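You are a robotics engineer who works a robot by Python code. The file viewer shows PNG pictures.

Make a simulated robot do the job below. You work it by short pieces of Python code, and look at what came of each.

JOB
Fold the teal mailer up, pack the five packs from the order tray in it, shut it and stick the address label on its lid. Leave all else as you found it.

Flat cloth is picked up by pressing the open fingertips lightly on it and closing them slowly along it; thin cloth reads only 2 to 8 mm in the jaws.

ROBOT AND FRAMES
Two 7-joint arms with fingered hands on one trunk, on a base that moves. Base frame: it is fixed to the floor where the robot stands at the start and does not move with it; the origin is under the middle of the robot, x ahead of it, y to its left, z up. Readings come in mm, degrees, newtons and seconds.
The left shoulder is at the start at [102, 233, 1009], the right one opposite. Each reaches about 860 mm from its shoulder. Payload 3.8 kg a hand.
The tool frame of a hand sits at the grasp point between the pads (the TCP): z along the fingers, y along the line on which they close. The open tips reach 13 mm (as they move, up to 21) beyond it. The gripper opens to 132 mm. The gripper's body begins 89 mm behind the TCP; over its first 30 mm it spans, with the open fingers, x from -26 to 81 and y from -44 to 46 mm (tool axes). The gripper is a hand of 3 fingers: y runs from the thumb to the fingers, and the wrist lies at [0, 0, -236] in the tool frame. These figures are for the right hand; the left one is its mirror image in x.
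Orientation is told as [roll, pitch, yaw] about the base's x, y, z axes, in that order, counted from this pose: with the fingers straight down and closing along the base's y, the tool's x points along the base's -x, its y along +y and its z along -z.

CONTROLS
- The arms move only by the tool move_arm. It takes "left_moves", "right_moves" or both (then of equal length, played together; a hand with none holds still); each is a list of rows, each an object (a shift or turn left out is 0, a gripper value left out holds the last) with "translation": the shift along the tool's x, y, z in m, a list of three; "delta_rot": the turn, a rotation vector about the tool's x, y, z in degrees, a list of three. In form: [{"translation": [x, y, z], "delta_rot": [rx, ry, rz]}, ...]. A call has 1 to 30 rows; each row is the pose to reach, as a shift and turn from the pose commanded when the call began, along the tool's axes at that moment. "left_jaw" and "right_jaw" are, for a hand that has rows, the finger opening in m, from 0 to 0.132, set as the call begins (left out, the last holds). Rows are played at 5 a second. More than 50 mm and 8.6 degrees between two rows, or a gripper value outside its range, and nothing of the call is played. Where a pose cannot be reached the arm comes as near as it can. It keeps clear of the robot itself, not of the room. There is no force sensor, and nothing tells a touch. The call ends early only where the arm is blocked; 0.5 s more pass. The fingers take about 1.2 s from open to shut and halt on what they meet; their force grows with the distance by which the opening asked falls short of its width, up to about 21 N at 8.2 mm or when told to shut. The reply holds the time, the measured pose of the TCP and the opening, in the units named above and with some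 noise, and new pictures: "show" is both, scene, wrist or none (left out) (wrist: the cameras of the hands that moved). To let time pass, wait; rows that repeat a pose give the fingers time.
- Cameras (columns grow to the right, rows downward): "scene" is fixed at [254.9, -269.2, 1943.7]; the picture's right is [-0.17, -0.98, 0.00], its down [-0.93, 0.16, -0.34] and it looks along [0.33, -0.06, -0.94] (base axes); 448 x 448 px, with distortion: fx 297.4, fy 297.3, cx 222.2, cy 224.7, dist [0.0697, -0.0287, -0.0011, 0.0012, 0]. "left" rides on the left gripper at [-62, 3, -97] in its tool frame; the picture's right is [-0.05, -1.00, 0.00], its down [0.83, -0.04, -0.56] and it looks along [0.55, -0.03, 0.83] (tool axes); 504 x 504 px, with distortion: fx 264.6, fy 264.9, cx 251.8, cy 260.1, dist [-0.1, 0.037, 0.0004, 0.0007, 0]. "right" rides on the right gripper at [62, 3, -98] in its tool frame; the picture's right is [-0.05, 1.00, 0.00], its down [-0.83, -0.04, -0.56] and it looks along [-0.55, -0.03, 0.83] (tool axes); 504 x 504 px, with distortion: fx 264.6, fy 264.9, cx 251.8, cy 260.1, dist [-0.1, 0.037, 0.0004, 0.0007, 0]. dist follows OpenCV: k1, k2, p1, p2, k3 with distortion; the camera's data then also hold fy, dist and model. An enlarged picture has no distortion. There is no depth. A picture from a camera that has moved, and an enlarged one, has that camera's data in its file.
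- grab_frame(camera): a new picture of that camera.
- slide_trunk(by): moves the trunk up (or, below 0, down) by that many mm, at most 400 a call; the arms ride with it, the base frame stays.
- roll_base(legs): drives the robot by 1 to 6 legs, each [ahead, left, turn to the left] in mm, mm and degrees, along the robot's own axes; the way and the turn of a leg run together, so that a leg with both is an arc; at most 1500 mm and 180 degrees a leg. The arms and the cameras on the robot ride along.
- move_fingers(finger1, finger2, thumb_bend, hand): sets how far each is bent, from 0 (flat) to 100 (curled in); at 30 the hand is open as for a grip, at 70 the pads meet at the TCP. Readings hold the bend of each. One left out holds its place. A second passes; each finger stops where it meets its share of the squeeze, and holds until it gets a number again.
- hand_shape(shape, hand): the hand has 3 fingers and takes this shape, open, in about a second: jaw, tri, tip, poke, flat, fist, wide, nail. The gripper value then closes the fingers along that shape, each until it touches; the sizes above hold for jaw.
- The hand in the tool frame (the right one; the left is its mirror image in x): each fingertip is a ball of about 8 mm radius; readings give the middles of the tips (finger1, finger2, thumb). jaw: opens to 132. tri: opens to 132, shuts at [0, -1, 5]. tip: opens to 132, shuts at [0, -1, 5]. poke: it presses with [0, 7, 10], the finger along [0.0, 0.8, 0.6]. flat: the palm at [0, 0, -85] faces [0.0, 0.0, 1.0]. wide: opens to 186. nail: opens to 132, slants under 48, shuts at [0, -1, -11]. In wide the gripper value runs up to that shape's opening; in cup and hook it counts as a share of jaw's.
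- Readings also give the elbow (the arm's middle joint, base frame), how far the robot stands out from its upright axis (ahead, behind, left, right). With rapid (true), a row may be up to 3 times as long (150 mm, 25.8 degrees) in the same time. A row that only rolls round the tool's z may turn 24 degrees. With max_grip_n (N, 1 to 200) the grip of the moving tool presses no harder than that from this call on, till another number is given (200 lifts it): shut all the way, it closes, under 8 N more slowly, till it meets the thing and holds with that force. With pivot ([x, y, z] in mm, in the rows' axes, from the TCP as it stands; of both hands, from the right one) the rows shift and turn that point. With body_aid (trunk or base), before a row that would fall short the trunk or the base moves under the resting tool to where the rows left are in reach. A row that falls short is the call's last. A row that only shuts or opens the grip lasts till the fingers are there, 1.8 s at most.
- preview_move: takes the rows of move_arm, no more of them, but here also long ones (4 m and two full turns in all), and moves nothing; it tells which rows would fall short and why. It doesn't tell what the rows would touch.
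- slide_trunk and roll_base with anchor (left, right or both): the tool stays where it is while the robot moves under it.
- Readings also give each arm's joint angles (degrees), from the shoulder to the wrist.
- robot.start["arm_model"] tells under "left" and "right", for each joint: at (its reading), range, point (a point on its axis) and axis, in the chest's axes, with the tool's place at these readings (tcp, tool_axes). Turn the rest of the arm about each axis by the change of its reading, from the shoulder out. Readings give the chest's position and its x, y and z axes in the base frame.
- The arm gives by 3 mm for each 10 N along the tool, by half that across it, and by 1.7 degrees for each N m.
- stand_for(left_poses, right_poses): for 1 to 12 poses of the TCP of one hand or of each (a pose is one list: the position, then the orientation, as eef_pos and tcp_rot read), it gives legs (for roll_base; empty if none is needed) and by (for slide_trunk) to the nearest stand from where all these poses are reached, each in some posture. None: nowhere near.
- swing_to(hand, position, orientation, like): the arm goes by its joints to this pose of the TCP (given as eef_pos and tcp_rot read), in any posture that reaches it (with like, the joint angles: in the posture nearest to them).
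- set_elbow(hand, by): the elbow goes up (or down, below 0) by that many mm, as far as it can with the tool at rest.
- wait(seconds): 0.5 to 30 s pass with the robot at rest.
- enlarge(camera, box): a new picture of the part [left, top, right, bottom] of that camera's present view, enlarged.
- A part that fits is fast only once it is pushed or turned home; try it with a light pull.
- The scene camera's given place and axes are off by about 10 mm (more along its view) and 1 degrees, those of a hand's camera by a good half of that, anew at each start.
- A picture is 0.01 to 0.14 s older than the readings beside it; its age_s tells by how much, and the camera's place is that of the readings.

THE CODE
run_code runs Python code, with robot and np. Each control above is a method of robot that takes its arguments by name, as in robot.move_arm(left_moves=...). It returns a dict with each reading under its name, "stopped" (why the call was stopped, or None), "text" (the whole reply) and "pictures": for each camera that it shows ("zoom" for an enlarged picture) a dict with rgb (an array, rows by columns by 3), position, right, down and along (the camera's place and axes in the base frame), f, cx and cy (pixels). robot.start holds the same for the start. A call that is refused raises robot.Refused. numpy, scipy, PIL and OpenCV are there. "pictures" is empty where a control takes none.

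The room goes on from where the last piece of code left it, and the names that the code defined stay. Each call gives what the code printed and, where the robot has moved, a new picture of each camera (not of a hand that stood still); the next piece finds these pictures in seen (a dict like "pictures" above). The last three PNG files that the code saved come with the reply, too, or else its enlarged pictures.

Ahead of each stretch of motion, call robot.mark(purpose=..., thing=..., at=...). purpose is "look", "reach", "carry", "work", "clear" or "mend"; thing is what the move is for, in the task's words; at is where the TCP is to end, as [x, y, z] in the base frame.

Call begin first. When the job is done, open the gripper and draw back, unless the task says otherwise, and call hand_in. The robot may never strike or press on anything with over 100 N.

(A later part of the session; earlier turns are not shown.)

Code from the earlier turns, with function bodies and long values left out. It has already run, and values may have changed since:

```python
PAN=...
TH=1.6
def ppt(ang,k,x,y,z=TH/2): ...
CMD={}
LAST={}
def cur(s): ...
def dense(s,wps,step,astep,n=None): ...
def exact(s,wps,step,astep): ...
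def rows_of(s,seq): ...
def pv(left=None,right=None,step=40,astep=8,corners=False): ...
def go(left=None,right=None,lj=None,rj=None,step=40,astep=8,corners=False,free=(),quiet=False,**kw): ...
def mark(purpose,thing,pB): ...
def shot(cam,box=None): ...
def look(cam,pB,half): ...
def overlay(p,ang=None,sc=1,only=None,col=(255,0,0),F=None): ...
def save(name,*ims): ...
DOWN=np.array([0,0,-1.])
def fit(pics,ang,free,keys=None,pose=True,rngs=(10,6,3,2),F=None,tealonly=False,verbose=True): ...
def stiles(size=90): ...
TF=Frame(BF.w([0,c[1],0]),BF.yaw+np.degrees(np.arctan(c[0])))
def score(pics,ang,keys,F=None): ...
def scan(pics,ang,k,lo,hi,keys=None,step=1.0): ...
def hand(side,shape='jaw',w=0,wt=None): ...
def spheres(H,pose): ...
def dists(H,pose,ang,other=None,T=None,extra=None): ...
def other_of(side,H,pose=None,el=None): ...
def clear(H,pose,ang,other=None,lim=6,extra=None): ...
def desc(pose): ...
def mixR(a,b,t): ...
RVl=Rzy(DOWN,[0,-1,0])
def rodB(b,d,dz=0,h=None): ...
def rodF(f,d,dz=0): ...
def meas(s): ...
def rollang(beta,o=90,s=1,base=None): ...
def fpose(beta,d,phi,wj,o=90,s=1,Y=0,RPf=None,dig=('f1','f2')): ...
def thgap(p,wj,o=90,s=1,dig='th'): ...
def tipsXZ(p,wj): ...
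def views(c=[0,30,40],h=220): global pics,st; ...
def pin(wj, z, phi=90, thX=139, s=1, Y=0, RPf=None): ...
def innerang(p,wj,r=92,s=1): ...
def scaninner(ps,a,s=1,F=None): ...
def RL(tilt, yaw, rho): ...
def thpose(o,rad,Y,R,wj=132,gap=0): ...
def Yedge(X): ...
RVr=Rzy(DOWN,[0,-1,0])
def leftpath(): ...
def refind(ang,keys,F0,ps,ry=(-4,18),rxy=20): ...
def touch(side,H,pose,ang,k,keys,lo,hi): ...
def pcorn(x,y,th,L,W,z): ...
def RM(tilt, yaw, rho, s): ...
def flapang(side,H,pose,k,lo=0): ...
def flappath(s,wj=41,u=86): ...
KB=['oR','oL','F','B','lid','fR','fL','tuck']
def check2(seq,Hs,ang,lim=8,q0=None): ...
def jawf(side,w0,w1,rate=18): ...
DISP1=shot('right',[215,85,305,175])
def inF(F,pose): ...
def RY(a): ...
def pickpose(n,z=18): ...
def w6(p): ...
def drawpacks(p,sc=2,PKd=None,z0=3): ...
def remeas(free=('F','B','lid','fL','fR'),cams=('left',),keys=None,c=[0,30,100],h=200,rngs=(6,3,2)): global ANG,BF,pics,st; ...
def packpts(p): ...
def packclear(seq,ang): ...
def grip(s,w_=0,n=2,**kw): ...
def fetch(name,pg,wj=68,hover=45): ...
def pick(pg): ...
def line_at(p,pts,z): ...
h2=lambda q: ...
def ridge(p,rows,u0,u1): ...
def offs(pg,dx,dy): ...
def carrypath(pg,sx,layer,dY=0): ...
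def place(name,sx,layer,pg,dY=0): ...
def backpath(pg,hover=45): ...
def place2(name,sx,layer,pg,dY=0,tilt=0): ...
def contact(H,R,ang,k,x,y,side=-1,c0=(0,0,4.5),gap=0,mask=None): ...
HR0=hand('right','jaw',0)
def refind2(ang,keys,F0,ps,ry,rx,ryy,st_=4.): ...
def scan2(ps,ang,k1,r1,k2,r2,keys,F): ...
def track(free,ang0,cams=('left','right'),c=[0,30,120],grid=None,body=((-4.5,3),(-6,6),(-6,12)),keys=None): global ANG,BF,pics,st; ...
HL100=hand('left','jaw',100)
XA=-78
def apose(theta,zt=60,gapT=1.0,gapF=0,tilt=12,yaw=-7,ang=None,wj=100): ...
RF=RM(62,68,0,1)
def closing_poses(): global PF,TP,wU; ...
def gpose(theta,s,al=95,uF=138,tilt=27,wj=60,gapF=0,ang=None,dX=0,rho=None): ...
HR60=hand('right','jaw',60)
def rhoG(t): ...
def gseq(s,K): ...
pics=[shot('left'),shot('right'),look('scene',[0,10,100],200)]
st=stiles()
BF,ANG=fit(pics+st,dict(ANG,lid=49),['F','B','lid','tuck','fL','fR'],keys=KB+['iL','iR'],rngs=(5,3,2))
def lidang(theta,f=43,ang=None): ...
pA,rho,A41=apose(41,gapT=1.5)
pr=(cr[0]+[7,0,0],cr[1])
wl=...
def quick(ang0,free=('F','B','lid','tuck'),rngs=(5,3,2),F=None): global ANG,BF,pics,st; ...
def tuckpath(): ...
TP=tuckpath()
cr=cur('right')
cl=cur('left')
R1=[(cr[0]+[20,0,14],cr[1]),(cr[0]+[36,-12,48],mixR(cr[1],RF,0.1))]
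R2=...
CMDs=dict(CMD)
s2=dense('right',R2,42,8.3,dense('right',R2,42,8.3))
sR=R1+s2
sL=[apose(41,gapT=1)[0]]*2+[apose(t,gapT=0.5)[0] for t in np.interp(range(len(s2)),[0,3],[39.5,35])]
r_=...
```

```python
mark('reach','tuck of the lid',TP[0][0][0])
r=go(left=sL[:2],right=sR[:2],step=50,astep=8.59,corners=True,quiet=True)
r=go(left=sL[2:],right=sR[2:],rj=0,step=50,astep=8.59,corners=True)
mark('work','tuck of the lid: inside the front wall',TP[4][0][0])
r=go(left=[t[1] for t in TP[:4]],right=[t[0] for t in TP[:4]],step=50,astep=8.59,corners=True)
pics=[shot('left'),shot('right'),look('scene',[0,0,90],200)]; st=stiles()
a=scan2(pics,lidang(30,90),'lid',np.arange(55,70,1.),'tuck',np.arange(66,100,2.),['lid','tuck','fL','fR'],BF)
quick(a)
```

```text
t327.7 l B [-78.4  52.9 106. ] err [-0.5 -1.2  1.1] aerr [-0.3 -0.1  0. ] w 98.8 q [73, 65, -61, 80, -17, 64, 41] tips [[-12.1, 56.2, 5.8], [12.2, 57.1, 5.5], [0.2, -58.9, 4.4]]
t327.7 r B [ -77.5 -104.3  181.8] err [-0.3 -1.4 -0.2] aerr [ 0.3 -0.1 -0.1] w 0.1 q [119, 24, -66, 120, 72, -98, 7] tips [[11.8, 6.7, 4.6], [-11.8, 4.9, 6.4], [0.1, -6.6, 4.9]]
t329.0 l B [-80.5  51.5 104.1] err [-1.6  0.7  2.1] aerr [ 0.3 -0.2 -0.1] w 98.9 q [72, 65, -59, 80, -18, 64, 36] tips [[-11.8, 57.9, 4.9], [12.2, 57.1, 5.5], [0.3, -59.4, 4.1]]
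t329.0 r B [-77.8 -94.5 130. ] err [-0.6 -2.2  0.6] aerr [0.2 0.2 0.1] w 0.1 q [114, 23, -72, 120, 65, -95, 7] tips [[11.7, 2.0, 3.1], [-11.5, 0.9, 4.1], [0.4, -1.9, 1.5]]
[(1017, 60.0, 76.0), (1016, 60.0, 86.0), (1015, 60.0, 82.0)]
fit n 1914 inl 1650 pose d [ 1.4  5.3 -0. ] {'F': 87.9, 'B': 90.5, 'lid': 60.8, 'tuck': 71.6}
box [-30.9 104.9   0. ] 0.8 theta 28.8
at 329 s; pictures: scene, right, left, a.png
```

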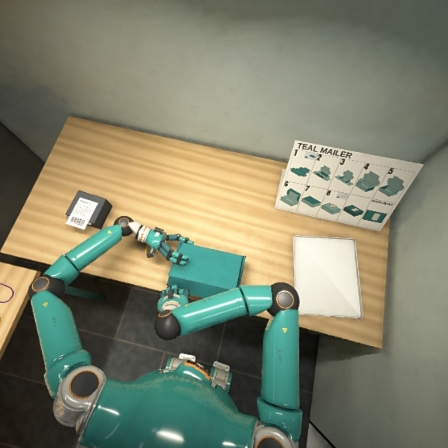

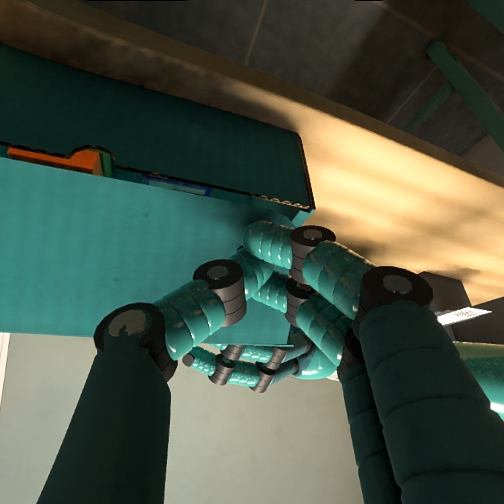

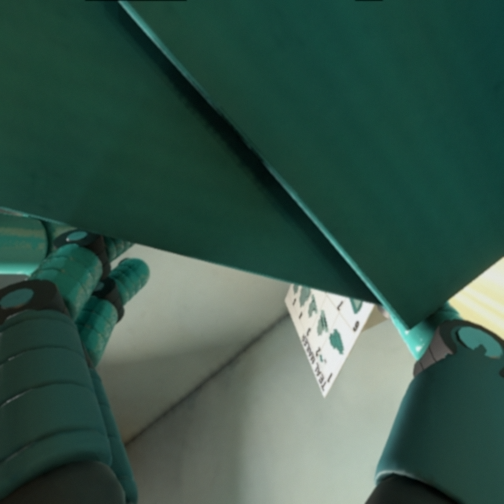

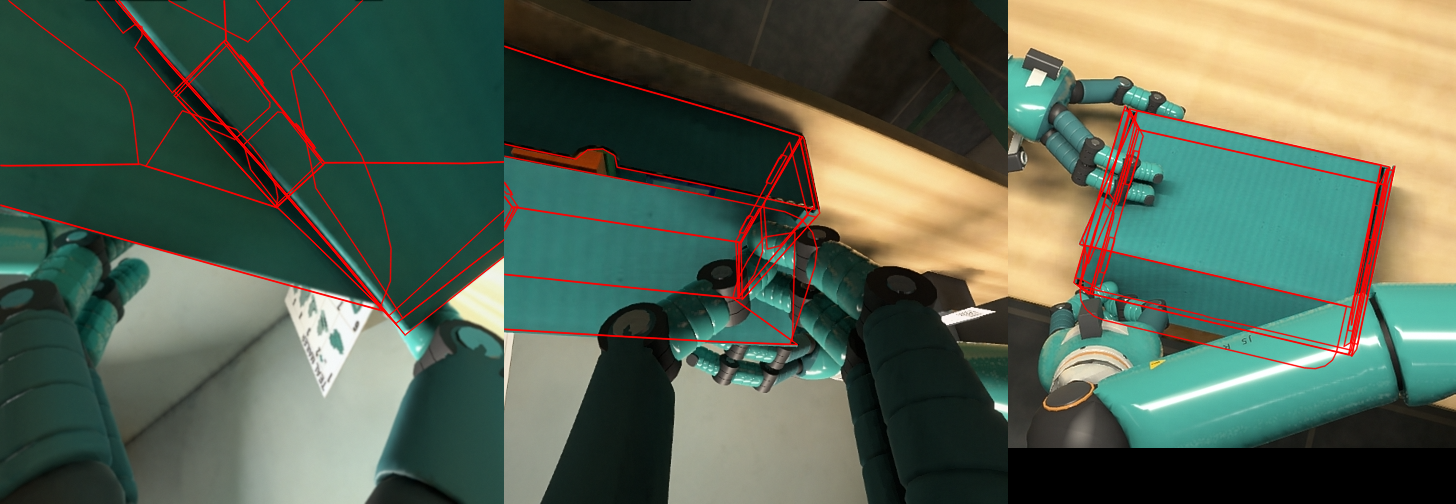

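```python
zs=[look('scene',[20,-85,100],60)]
print([(int(f),round(score(zs,dict(ANG,tuck=f),['tuck'],BF))) for f in np.arange(72,96,2.)])
print([(int(f),dists(HR0,meas('right'),dict(ANG,tuck=f))[0]['tuck'].min().round(1)) for f in np.arange(76,92,2.)])
print(clear(HL100,meas('left'),ANG,None,5),ppt(ANG,'F',50,-157,TH).round(1))
save('a.png',overlay(zs[0],dict(ANG,tuck=82),only=['tuck','F']),zs[0]['rgb'])
```

```text
[(72, 25), (74, 13), (76, 8), (78, 7), (80, 8), (82, 8), (84, 82), (86, -1), (88, -1), (90, 0), (92, 10), (94, 2)]
[(76, np.float64(-1.7)), (78, np.float64(-1.7)), (80, np.float64(-2.2)), (82, np.float64(-0.7)), (84, np.float64(0.8)), (86, np.float64(2.3)), (88, np.float64(3.8)), (90, np.float64(5.3))]
[(-3.0, 'thT-B'), (-2.0, 'th2-B'), (-1.1, 'th1-oL'), (-0.5, 'th1-B'), (0.8, 'th1-eBL'), (2.0, 'f1T-lid'), (2.0, 'th2-lid')] [ 50.  -83.7  76.1]
at 329 s; pictures: a.png
```

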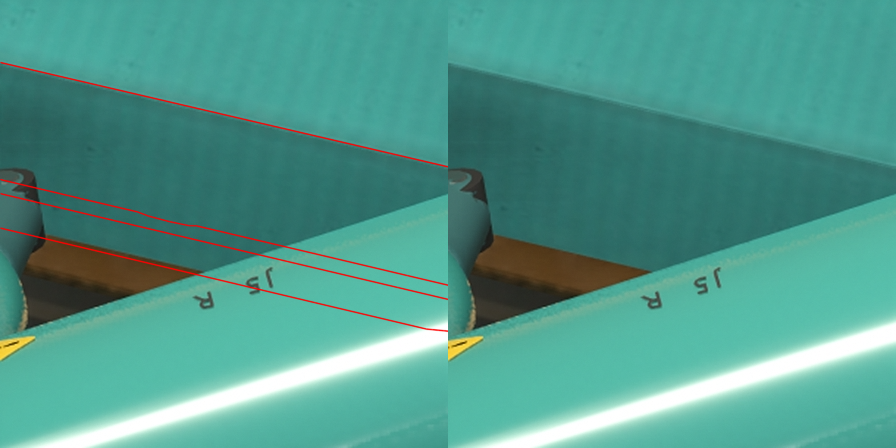

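```python
ANG['tuck']=83.
pics=[shot('left'),shot('right'),look('scene',[0,0,90],200)]
save('a.png',*[overlay(p,ANG) for p in pics])
save('b.png',*[p['rgb'] for p in pics])
print(cur('left')[0].round(1),cur('right')[0].round(1), meas('left')[0].round(1), meas('right')[0].round(1))
TP=tuckpath()
for t in TP: print(t[3],t[2]['tuck'],t[0][0].round(1),t[1][0].round(1))
```

```text
[-80.4  45.5 102. ] [-78.5 -97.5 129.4] [-82.   46.2 104.1] [-79.2 -99.8 130. ]
35 45 [ -77.2 -104.   179. ] [-77.9  53.1 104.9]
34 60 [ -77.2 -103.6  160.4] [-78.1  52.5 104.3]
32 76 [ -77.2 -100.1  143.7] [-78.5  51.2 103.1]
30 92 [-77.2 -93.4 129.4] [-78.9  49.9 101.9]
28.5 105 [-77.2 -86.4 121.3] [-79.3  49.  101. ]
26 109 [-77.2 -85.4 114.5] [-79.8  47.5  99.4]
22 109 [-77.2 -87.2 106.9] [-80.6  45.2  96.7]
18 108 [-77.2 -89.3  99.5] [-81.5  43.1  93.8]
at 329 s; pictures: a.png, b.png
```

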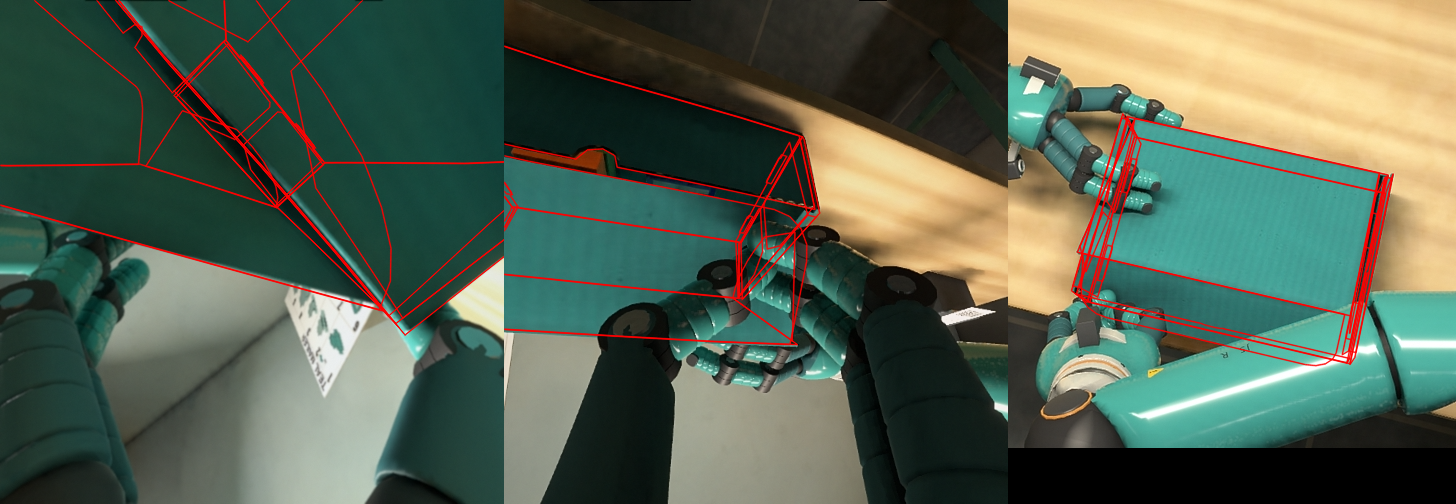

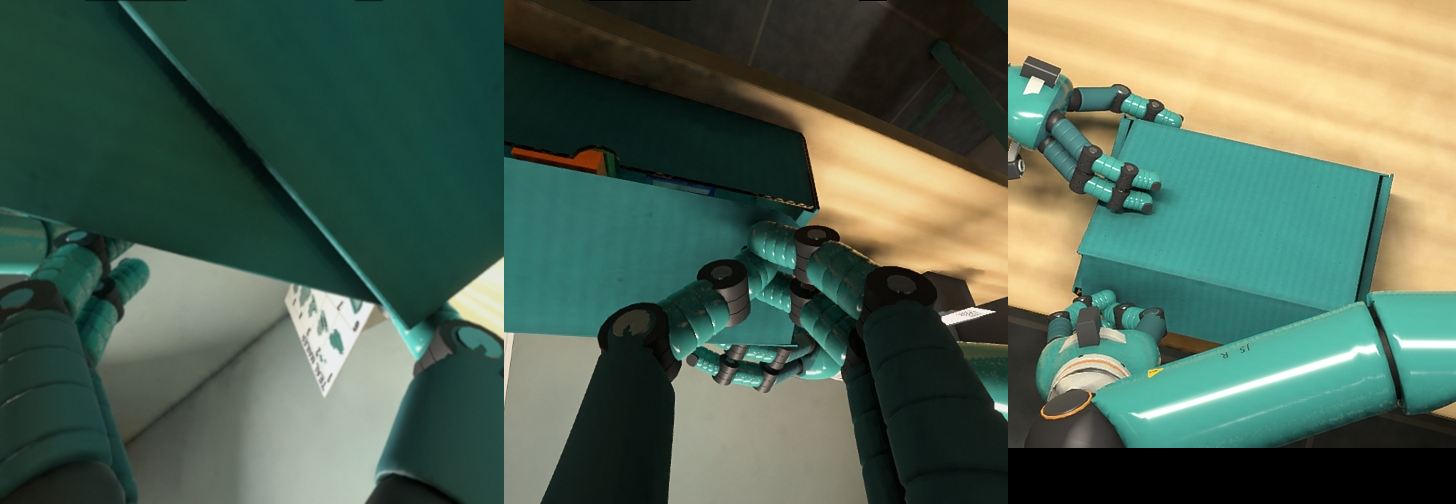

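```python
for th_,f in ((28.8,83),(28.8,86),(28.8,90)):
    A=lidang(th_,f); p=contact(HR0,RF,A,'tuck',XA,317+42); print(th_,f,p[0].round(1))
def tipY(th_,f,A0=None):
    A=lidang(th_,f,A0); return ppt(A,'tuck',0,317+69.5,0).round(1), ppt(A,'tuck',0,317+69.5,TH).round(1)
for th_,f in ((28.8,83),(28.8,100),(28,104),(26,104),(25,104),(22,104),(18,104),(18,95),(10,92),(5,90),(0,90)): print(th_,f,tipY(th_,f))
print(ppt(ANG,'F',0,-157,0),ppt(ANG,'F',0,-157,TH),TH)
print(PAN['tuck'],PAN['fL'],PAN['F'])
for s,H in (('right',HR0),('left',hand('left','jaw',100))):
    D,nm=dists(H,meas(s),ANG)
    print(s,{k:(round(float(d.min()),1),str(nm[np.argmin(d)])) for k,d in D.items() if d.min()<15})
```

```text
28.8 83 [-77.2 -98.2 132.2]
28.8 86 [-77.2 -96.9 130.3]
28.8 90 [-77.2 -95.  127.9]
28.8 83 (array([   0. , -100.4,   97.3]), array([  0. , -99.1,  96.3]))
28.8 100 (array([  0. , -82.3,  87.6]), array([  0. , -80.8,  87.1]))
28 104 (array([  0. , -77.8,  84. ]), array([  0. , -76.2,  83.6]))
26 104 (array([  0. , -77.9,  78.4]), array([  0. , -76.4,  78.1]))
25 104 (array([  0. , -78. ,  75.6]), array([  0. , -76.4,  75.3]))
22 104 (array([  0. , -77.7,  67.3]), array([  0. , -76.1,  67.1]))
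18 104 (array([  0. , -76.7,  56.3]), array([  0. , -75.1,  56.2]))
18 95 (array([  0. , -87.5,  58. ]), array([  0. , -85.9,  57.6]))
10 92 (array([  0. , -86.9,  35.2]), array([  0. , -85.4,  34.9]))
5 90 (array([  0. , -85.2,  20.9]), array([  0. , -83.6,  20.7]))
0 90 (array([  0. , -79.7,   6.6]), array([  0. , -78.1,   6.6]))
[  0.  -85.3  76. ] [  0.  -83.7  76.1] 1.6
('lid', (0, 317), (1, 0, 0), [(110, 317), (np.float64(110.0), np.float64(363.5)), (np.float64(108.24922924775959), np.float64(372.30171894439707)), (np.float64(103.2634559672906), np.float64(379.7634559672906)), (np.float64(95.80171894439707), np.float64(384.7492292477596)), (np.float64(87.0), np.float64(386.5)), (np.float64(-87.0), np.float64(386.5)), (np.float64(-95.80171894439707), np.float64(384.7492292477596)), (np.float64(-103.2634559672906), np.float64(379.7634559672906)), (np.float64(-108.24922924775959), np.float64(372.30171894439707)), (np.float64(-110.0), np.float64(363.5)), (-110, 317)]) ('lid', (-114.7, 0), (0, 1, 0), [(-114.7, 159), (-126, 161), (-136.5, 167), (-147, 176.5), (-158, 189), (-169, 206), (-180.5, 227.5), (-180.5, 287), (-114.7, 310.5)]) ('base', (0, -81.7), (-1, 0, 0), [(-122.5, -81.7), (-122.5, -157), (-9.5, -157), (-6.5, -149), (0, -146), (6.5, -149), (9.5, -157), (122.5, -157), (122.5, -81.7)])
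right {'tuck': (0.0, 'thN')}
left {'B': (-3.0, 'thT'), 'eBL': (0.8, 'th1'), 'oL': (-1.1, 'th1'), 'rL': (4.0, 'th1'), 'iL': (3.0, 'th1'), 'lid': (2.0, 'th2'), 'fL': (4.0, 'th1')}
at 329 s; pictures: none, as the robot has not moved
```

```python
seq=[]
for th_,f,d in ((28.8,95,42),(28.5,106,40)):
    A=lidang(th_,f); p=contact(HR0,RF,A,'tuck',XA,317+d); seq.append((p[0]+[0,2,0],p[1])); print(p[0].round(1))
mark('work','tuck flap of the mailer lid',seq[-1][0])
go(right=seq,step=8)
pics=[shot('left'),shot('right'),look('scene',[0,0,90],200)]
A=scan(pics[1:],ANG,'tuck',85,115)
A=scan(pics,A,'lid',52,70)
A=scan(pics[1:],A,'tuck',85,115)
save('a.png',*[overlay(p,A) for p in pics]); save('b.png',*[p['rgb'] for p in pics])
print(meas('right')[0].round(1))
```

```text
[-77.2 -92.2 125. ]
[-77.2 -85.8 120.8]
t330.1 r B [-79.1 -86.2 121.8] err [-1.9 -2.4  1. ] aerr [0.1 0.1 0.2] w 0.1 q [113, 24, -73, 118, 64, -93, 5] tips [[11.7, 2.0, 3.1], [-11.5, 0.9, 4.1], [0.4, -1.9, 1.5]]
scan tuck [(107.0, 221), (92.0, 157), (96.0, 99)]
scan lid [(61.0, 1002), (53.0, 234)]
scan tuck [(108.0, 220), (92.0, 158), (96.0, 122)]
[-79.1 -86.2 121.8]
at 330 s; pictures: scene, right, a.png, b.png
```

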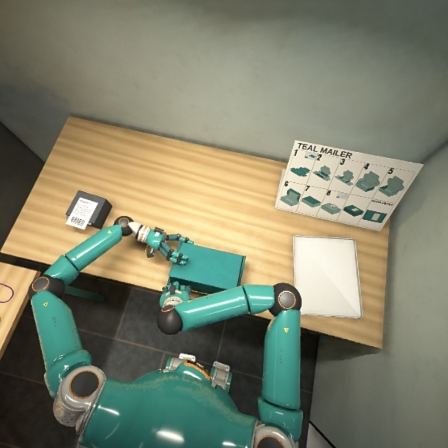

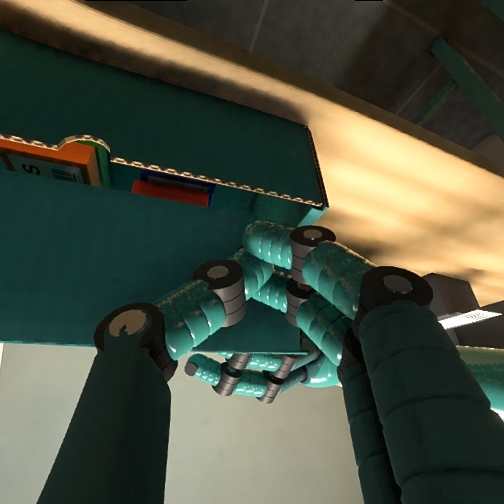

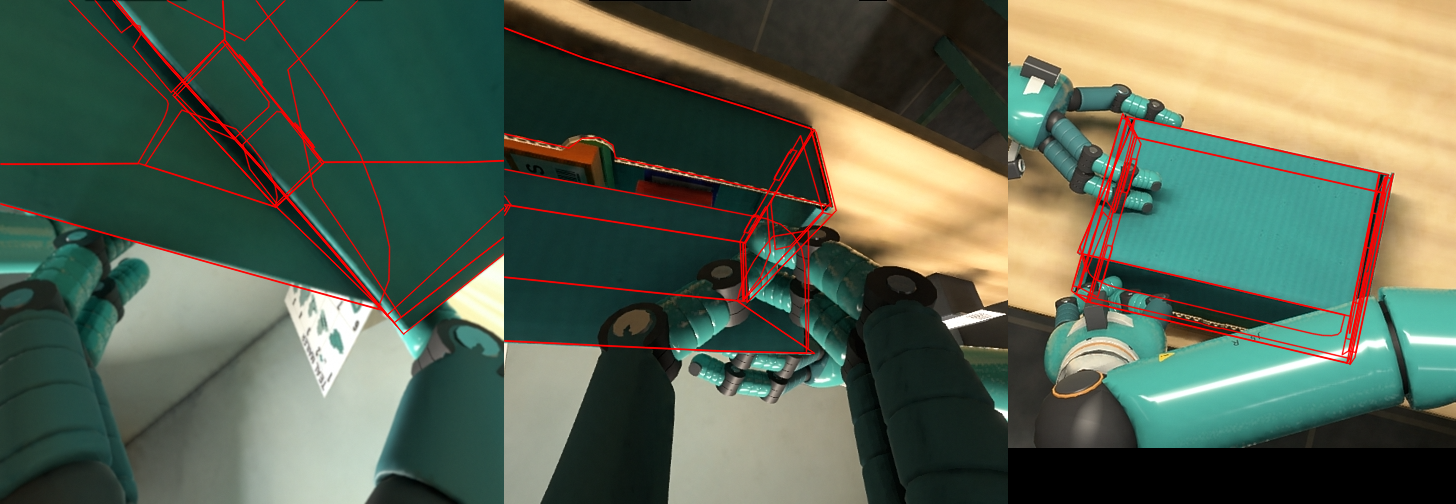

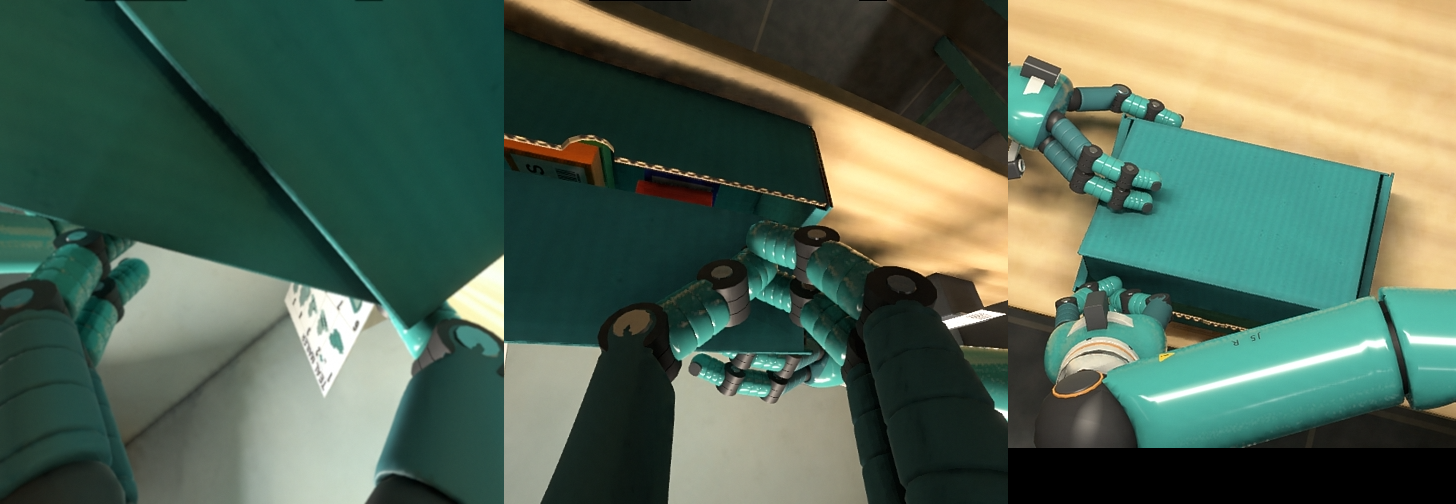

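```python
ANG=dict(A); ANG['tuck']=107.
HLw=hand('left','jaw',100); iT=np.where(HLw[2]=='thT')[0][0]
print('thumb cmd',spheres(HLw,cur('left'))[iT].round(1),'meas',spheres(HLw,meas('left'))[iT].round(1))
D,nm=dists(HLw,cur('left'),ANG); print({k:(round(float(d.min()),1),str(nm[np.argmin(d)])) for k,d in D.items() if d.min()<15})
print([ (k,np.round(v,1)) for k,v in LAST['r'].items() if 'left' in k and ('tip' in k or 'open' in k or 'bend' in k)])
for th_ in (28.8,26,22,18,12,6,0,-1.5):
    p,rho,A_=apose(th_,gapT=-2.5); D,nm=dists(HLw,p,A_)
    print(th_,p[0].round(1),round(rho,1),spheres(HLw,p)[iT].round(1),{k:(round(float(d.min()),1),str(nm[np.argmin(d)])) for k,d in D.items() if d.min()<6})
for th_,f,d in ((26,107,38),(22,107,34),(18,106,30),(15,104,27)):
    A_=lidang(th_,f); p=contact(HR0,RF,A_,'tuck',XA,317+d); D,nm=dists(HR0,p,A_); print(th_,p[0].round(1),tipY(th_,f)[0],{k:(round(float(d.min()),1),str(nm[np.argmin(d)])) for k,d in D.items() if d.min()<15})
```

```text
thumb cmd [-79.5  86.4  60. ] meas [-81.1  87.9  62.2]
{'B': (-3.9, 'thT'), 'eBL': (-0.3, 'th1'), 'oL': (-1.7, 'th1'), 'rL': (3.4, 'th1'), 'iL': (2.5, 'th1'), 'lid': (0.5, 'f1T'), 'fL': (4.3, 'th1')}
[('left_bend', array([40., 40., 40.])), ('left_fingertips', array([[-11.8,  57.9,   4.9],
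       [ 12.2,  57.1,   5.5],
       [  0.3, -59.4,   4.1]]))]
28.8 [-79.   46.7 101.7] 45.5 [-78.   87.8  60. ] {'B': (-2.5, 'thT'), 'eBL': (1.0, 'th1'), 'oL': (-0.7, 'th1'), 'rL': (4.4, 'th1'), 'iL': (4.1, 'th1'), 'lid': (-0.0, 'f1T'), 'fL': (5.3, 'th1')}
26 [-79.6  44.9  99.9] 42.9 [-78.   87.8  60. ] {'B': (-2.5, 'thT'), 'eBL': (1.0, 'th1'), 'oL': (-0.7, 'th1'), 'rL': (4.4, 'th1'), 'iL': (4.1, 'th1'), 'lid': (0.0, 'f1T'), 'fL': (5.3, 'th1')}
22 [-80.5  42.6  97.1] 39.2 [-78.   87.8  60. ] {'B': (-2.5, 'thT'), 'eBL': (1.0, 'th1'), 'oL': (-0.7, 'th1'), 'rL': (4.4, 'th1'), 'iL': (4.1, 'th1'), 'lid': (-0.0, 'f1T'), 'fL': (5.3, 'th1')}
18 [-81.4  40.4  94.2] 35.5 [-78.   87.8  60. ] {'B': (-2.5, 'thT'), 'eBL': (1.0, 'th1'), 'oL': (-0.7, 'th1'), 'rL': (4.4, 'th1'), 'iL': (4.1, 'th1'), 'lid': (-0.0, 'f1T'), 'fL': (5.2, 'th1')}
12 [-82.8  37.4  89.5] 29.9 [-78.   87.8  60. ] {'B': (-2.5, 'thT'), 'eBL': (1.1, 'th1'), 'oL': (-0.7, 'th1'), 'rL': (4.4, 'th1'), 'iL': (4.2, 'th1'), 'lid': (-0.0, 'f1T'), 'fL': (4.9, 'th1')}
6 [-84.2  34.9  84.5] 24.3 [-78.   87.8  60. ] {'B': (-2.5, 'thT'), 'eBL': (1.1, 'th1'), 'oL': (-0.7, 'th1'), 'rL': (4.4, 'th1'), 'iL': (4.2, 'th1'), 'lid': (0.0, 'f1T'), 'fL': (4.5, 'th1')}
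0 [-85.5  33.   79.2] 18.5 [-78.   87.8  60. ] {'B': (-2.5, 'thT'), 'eBL': (1.1, 'th1'), 'oL': (-0.7, 'th1'), 'rL': (4.4, 'th1'), 'iL': (4.2, 'th1'), 'lid': (0.0, 'f1T'), 'fL': (3.8, 'f12')}
-1.5 [-85.9  32.6  77.8] 17.1 [-78.   87.8  60. ] {'B': (-2.5, 'thT'), 'eBL': (1.1, 'th1'), 'oL': (-0.6, 'th1'), 'rL': (2.2, 'f11'), 'iL': (2.2, 'f11'), 'lid': (0.0, 'f1T'), 'fL': (3.5, 'f12')}
26 [-77.2 -86.6 115.2] [  0.  -74.4  77.7] {'lid': (14.9, 'th1'), 'tuck': (-0.0, 'f2N')}
22 [-77.2 -88.4 107.6] [  0.  -74.1  66.9] {'F': (14.8, 'thN'), 'lid': (11.7, 'th1'), 'tuck': (-0.0, 'f2N')}
18 [-77.2 -90.3 100.1] [  0.  -74.3  56.1] {'F': (7.1, 'thN'), 'lid': (9.4, 'th1'), 'tuck': (0.0, 'f2N')}
15 [-77.2 -92.1  94.8] [  0.  -75.5  48. ] {'F': (2.0, 'thN'), 'lid': (8.1, 'th2'), 'tuck': (0.0, 'f2N')}
at 330 s; pictures: none, as the robot has not moved
```

```python
Ls=[];Rs=[]
for th_,f,d in ((26,107,38),(23,107,35),(20,106,32)):
    A_=lidang(th_,f); p=contact(HR0,RF,A_,'tuck',XA,317+d); Rs.append((p[0]+[0,1.5,0],p[1]))
    Ls.append(apose(th_-1.2,gapT=-3.3)[0])
mark('work','mailer lid',Ls[-1][0])
go(left=Ls,right=Rs,step=6,astep=3)
pics=[shot('left'),shot('right'),look('scene',[0,0,90],200)]
A=scan(pics,lidang(20,106),'lid',62,76)
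A=scan(pics[1:],A,'tuck',85,115)
A=scan(pics[1:],A,'F',80,95)
save('a.png',*[overlay(p,A) for p in pics]); save('b.png',*[p['rgb'] for p in pics])
```

```text
t331.4 l B [-81.   41.3  97. ] err [0.2 1.2 2.1] aerr [-0.5 -0.   0.5] w 99.4 q [69, 65, -57, 82, -20, 63, 28] tips [[-11.8, 57.9, 4.9], [12.2, 57.1, 5.5], [-0.1, -58.7, 4.6]]
t331.4 r B [-77.1 -90.  104.2] err [ 0.1 -1.8  0.2] aerr [-0.  -0.   0.1] w 0.1 q [112, 24, -76, 119, 62, -92, 6] tips [[11.7, 2.0, 3.1], [-11.5, 2.1, 3.8], [0.4, -1.9, 1.5]]
scan lid [(67.0, 809)]
scan tuck [(109.0, 262), (103.0, 152), (88.0, 109)]
scan F [(85.0, 309), (89.0, 175), (93.0, 159)]
at 331 s; pictures: scene, right, left, a.png, b.png
```

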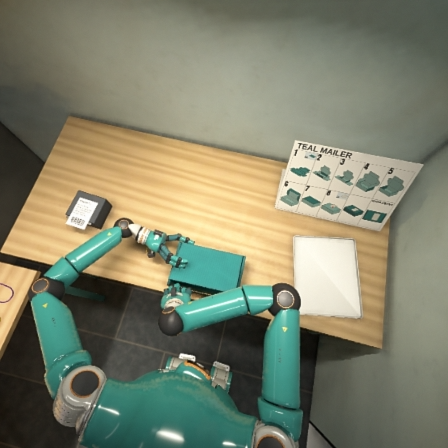

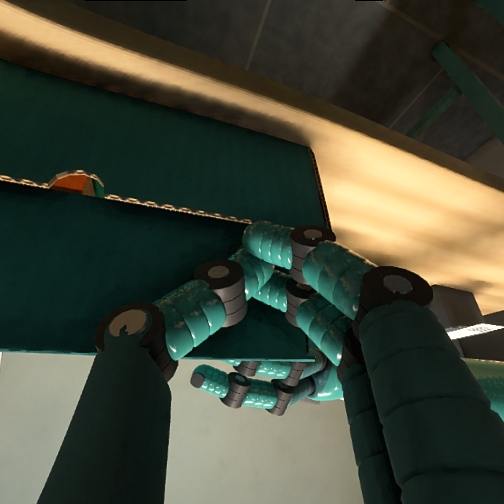

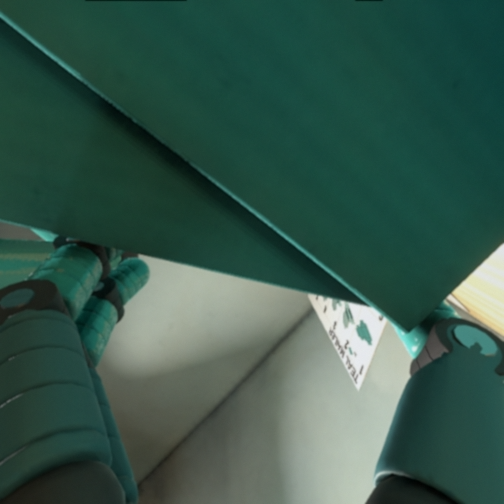

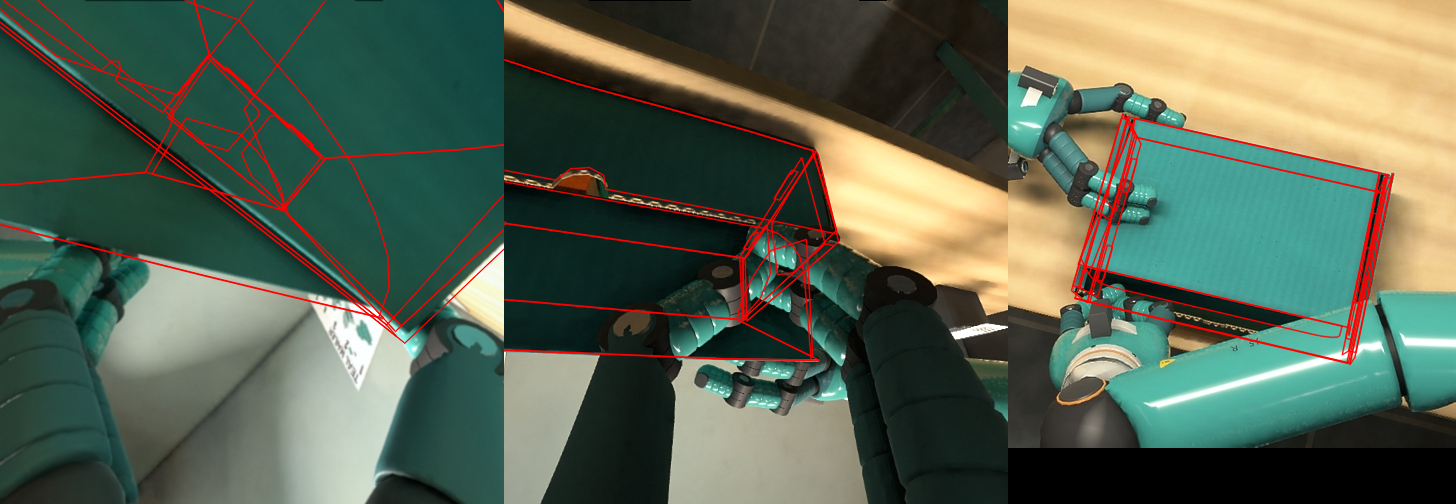

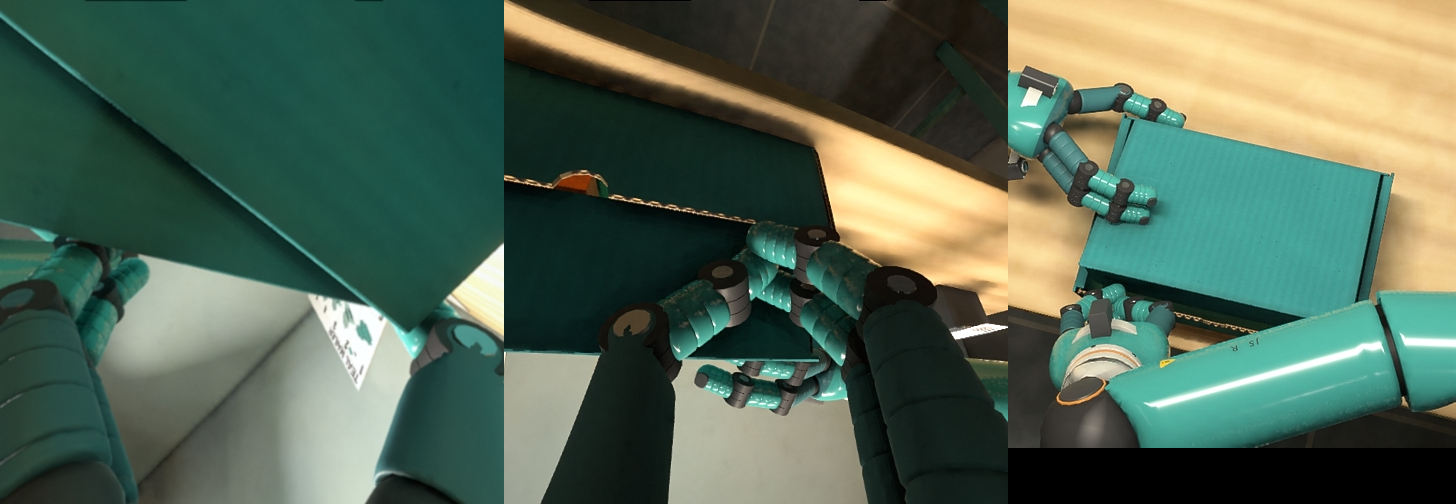

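```python
quick(dict(A,F=88,tuck=108),free=('F','B','lid'))
print(ANG)
z1=shot('right',[0,130,200,330]); z2=look('scene',[0,-70,80],140)
save('b.png',z1['rgb'],z2['rgb'])
```

```text
fit n 2239 inl 1863 pose d [0.5 0.9 0.2] {'F': 88.3, 'B': 90.6, 'lid': 67.6}
box [-30.4 105.8   0. ] 0.9 theta 21.8
{'F': np.float64(88.27814661238199), 'B': np.float64(90.6098827247467), 'lid': np.float64(67.61107714130283), 'eBL': 90, 'eFL': 90, 'eBR': 90, 'eFR': 90, 'oR': 89, 'tuck': 108, 'rR': 92, 'iR': 86, 'oL': 89, 'rL': 92, 'iL': 86, 'fL': 87, 'fR': 87}
at 331 s; pictures: a.png, b.png
```

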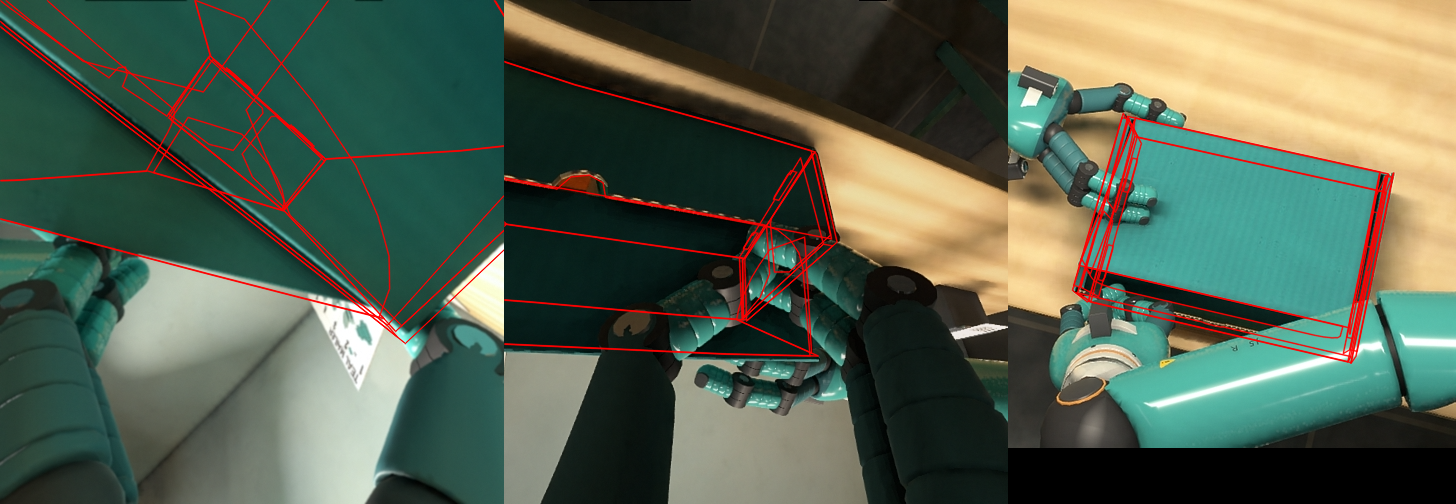

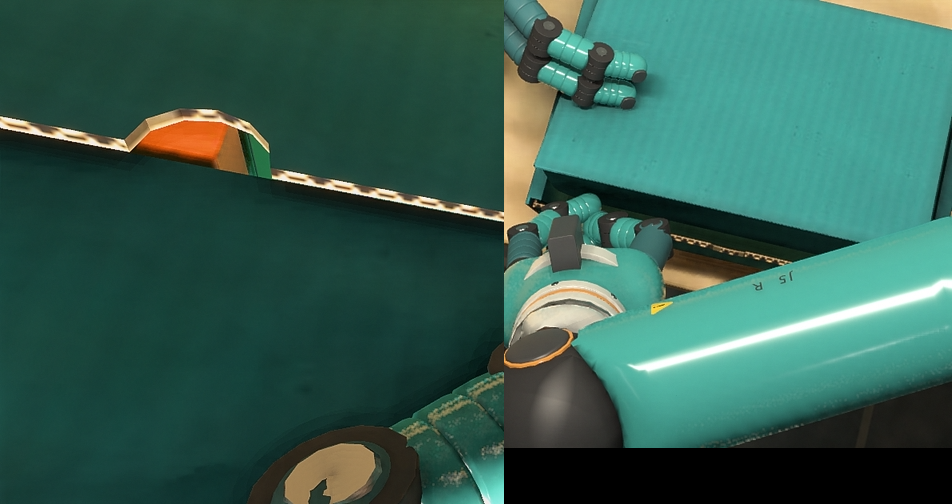

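```python
print(np.round(RF,2)); print(np.round(cur('left')[1],2))
r=LAST['r']
for s in ('left','right'): print(s,np.round(r[s+'_joint angles']), BF.b(np.array(r[s+'_elbow'])).round() if s+'_elbow' in r else None)
print([k for k in r.keys()])
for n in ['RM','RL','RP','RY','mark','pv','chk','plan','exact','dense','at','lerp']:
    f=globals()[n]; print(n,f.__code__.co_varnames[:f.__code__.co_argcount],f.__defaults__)
print(np.round(DOWN,2),np.round(RVl,2),np.round(RVr,2))
d=shot('scene',[52,175,122,245]); c=shot('scene',[270,130,425,240])
save('a.png',d['rgb'],DISP1['rgb']); save('b.png',c['rgb'],shot('scene',[335,185,400,235])['rgb'])
```

```text
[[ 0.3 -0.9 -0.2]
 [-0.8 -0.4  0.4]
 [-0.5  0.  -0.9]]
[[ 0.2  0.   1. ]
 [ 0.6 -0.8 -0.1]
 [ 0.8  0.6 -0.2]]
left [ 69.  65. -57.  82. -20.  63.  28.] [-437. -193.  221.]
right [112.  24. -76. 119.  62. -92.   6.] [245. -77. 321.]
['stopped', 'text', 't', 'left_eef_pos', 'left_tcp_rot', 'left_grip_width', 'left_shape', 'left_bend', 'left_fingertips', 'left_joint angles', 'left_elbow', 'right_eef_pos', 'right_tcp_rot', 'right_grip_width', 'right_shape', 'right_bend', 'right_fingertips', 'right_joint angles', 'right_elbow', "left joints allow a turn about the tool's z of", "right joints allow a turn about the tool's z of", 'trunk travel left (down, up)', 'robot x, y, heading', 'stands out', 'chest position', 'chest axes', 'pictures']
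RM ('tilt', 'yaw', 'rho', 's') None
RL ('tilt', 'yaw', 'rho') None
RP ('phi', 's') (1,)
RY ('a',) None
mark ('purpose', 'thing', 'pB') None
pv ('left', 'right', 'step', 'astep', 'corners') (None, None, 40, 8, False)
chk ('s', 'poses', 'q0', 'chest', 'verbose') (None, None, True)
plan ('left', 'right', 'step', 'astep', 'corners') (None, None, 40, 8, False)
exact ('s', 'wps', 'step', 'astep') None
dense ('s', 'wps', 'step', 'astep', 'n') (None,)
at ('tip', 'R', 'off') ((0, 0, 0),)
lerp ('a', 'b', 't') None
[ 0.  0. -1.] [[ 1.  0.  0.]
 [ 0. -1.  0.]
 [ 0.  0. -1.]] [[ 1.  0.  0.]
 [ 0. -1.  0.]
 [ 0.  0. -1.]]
at 331 s; pictures: a.png, b.png
```

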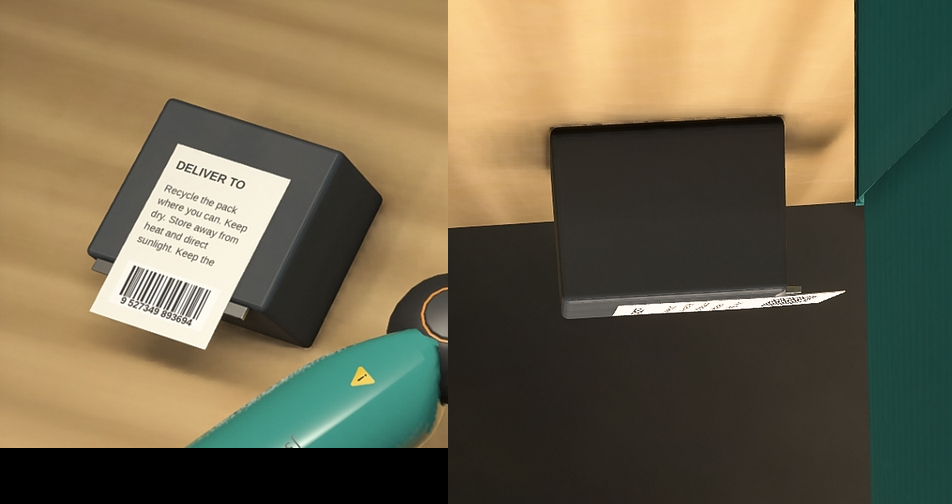

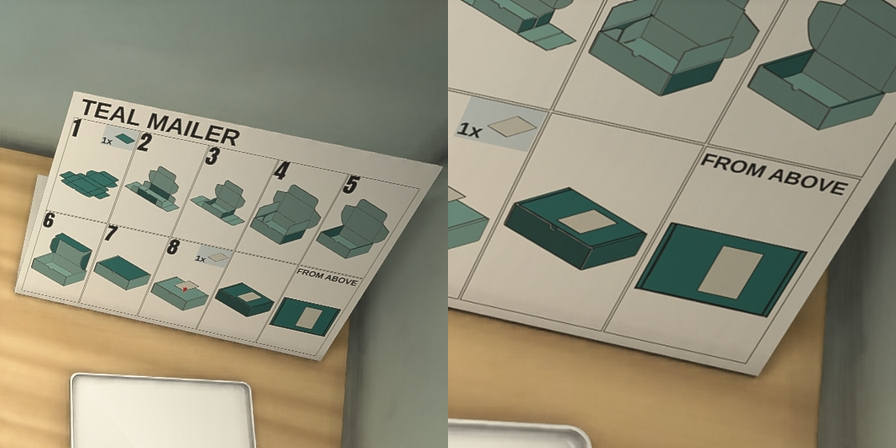

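```python
ths=[16,12,7,2.5,-2]
Ls=[apose(t,gapT=-3.3)[0] for t in ths]
p0=cur('right')[0]; print(p0.round(1))
RH=RM(62,60,0,1)
Rs=[(p0+[0,-3,-4],RF),(p0+[2,-20,2],RF),(p0+[15,-36,25],RF),(np.array([-20,-135,150.]),mixR(RF,RH,.5)),(np.array([25,-135,160.]),RH)]
for i,t in enumerate(ths):
    A_=lidang(t+3,[104,100,95,92,90][i])
    for s,H,P in (('l',HLw,Ls[i]),('r',HR0,Rs[i])):
        D,nm=dists(H,P,A_); print(t,s,P[0].round(1),{k:(round(float(d.min()),1),str(nm[np.argmin(d)])) for k,d in D.items() if d.min()<12 and k in('F','lid','tuck','B','rL','oL')})
check2({'left':Ls,'right':Rs},{'left':HLw,'right':HR0},lidang(10,95),lim=-50)
pv(left=Ls,right=Rs,step=25,astep=3)
```

```text
[-77.9 -88.8 104. ]
16 l [-81.8  38.4  92.8] {'B': (-3.3, 'thT'), 'oL': (-1.6, 'th1'), 'rL': (3.6, 'th1'), 'lid': (-5.5, 'f1T')}
16 r [-77.9 -91.8 100. ] {'F': (7.1, 'thN'), 'lid': (12.0, 'th1'), 'tuck': (0.4, 'f2N')}
12 l [-82.8  36.5  89.6] {'B': (-3.3, 'thT'), 'oL': (-1.6, 'th1'), 'rL': (3.6, 'th1'), 'lid': (-5.5, 'f1T')}
12 r [ -75.9 -108.8  106. ] {}
7 l [-83.9  34.4  85.4] {'B': (-3.3, 'thT'), 'oL': (-1.6, 'th1'), 'rL': (3.6, 'th1'), 'lid': (-5.6, 'f1T')}
7 r [ -62.9 -124.8  129. ] {}
2.5 l [-85.   32.8  81.4] {'B': (-3.3, 'thT'), 'oL': (-1.6, 'th1'), 'rL': (3.6, 'th1'), 'lid': (-5.7, 'f1T')}
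2.5 r [ -20. -135.  150.] {}
-2 l [-86.   31.5  77.3] {'B': (-3.3, 'thT'), 'oL': (-1.6, 'th1'), 'rL': (1.2, 'f11'), 'lid': (-5.7, 'f1T')}
-2 r [  25. -135.  160.] {}
check2 ikerr 0.0 {}
7 rows: every row is in reach
left fingertips at the last pose, as now bent (base frame): [[481.0, -161.0, 884.0], [486.0, -169.0, 907.0], [584.0, -215.0, 863.0]]
right fingertips at the last pose, as now bent (base frame): [[330.0, -221.0, 954.0], [351.0, -218.0, 964.0], [340.0, -224.0, 960.0]]
at 331 s; pictures: scene
```

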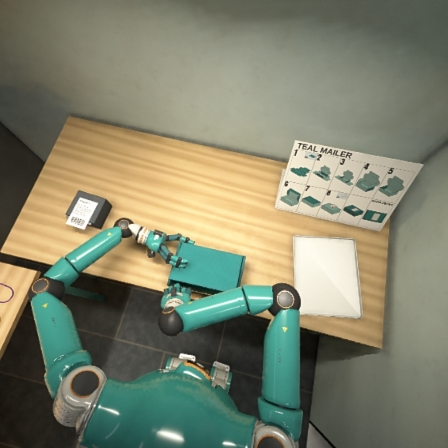

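```python
mark('work','mailer lid',Ls[-1][0])
go(left=Ls,right=Rs,step=22,astep=2.5)
pics=[shot('left'),shot('right'),look('scene',[0,0,90],200)]
A=scan(pics,lidang(1,91),'lid',75,95)
save('a.png',*[overlay(p,A) for p in pics]); save('b.png',*[p['rgb'] for p in pics])
```

```text
t333.4 l B [-85.   32.1  79.2] err [1.  0.6 1.9] aerr [-0.5  0.2 -0.1] w 99.5 q [65, 64, -52, 82, -24, 64, 9] tips [[-11.6, 57.8, 6.5], [12.2, 57.1, 5.5], [-0.1, -58.7, 4.6]]
t333.4 r B [  24.6 -135.8  159.5] err [-0.4 -0.8 -0.5] aerr [-0.  -0.1 -0.2] w 0.1 q [111, 42, -64, 142, 73, -94, 3] tips [[11.7, 2.0, 3.1], [-11.6, 0.9, 3.8], [0.4, -1.9, 1.5]]
scan lid [(90.0, 1208)]
at 333 s; pictures: scene, right, left, a.png, b.png
```

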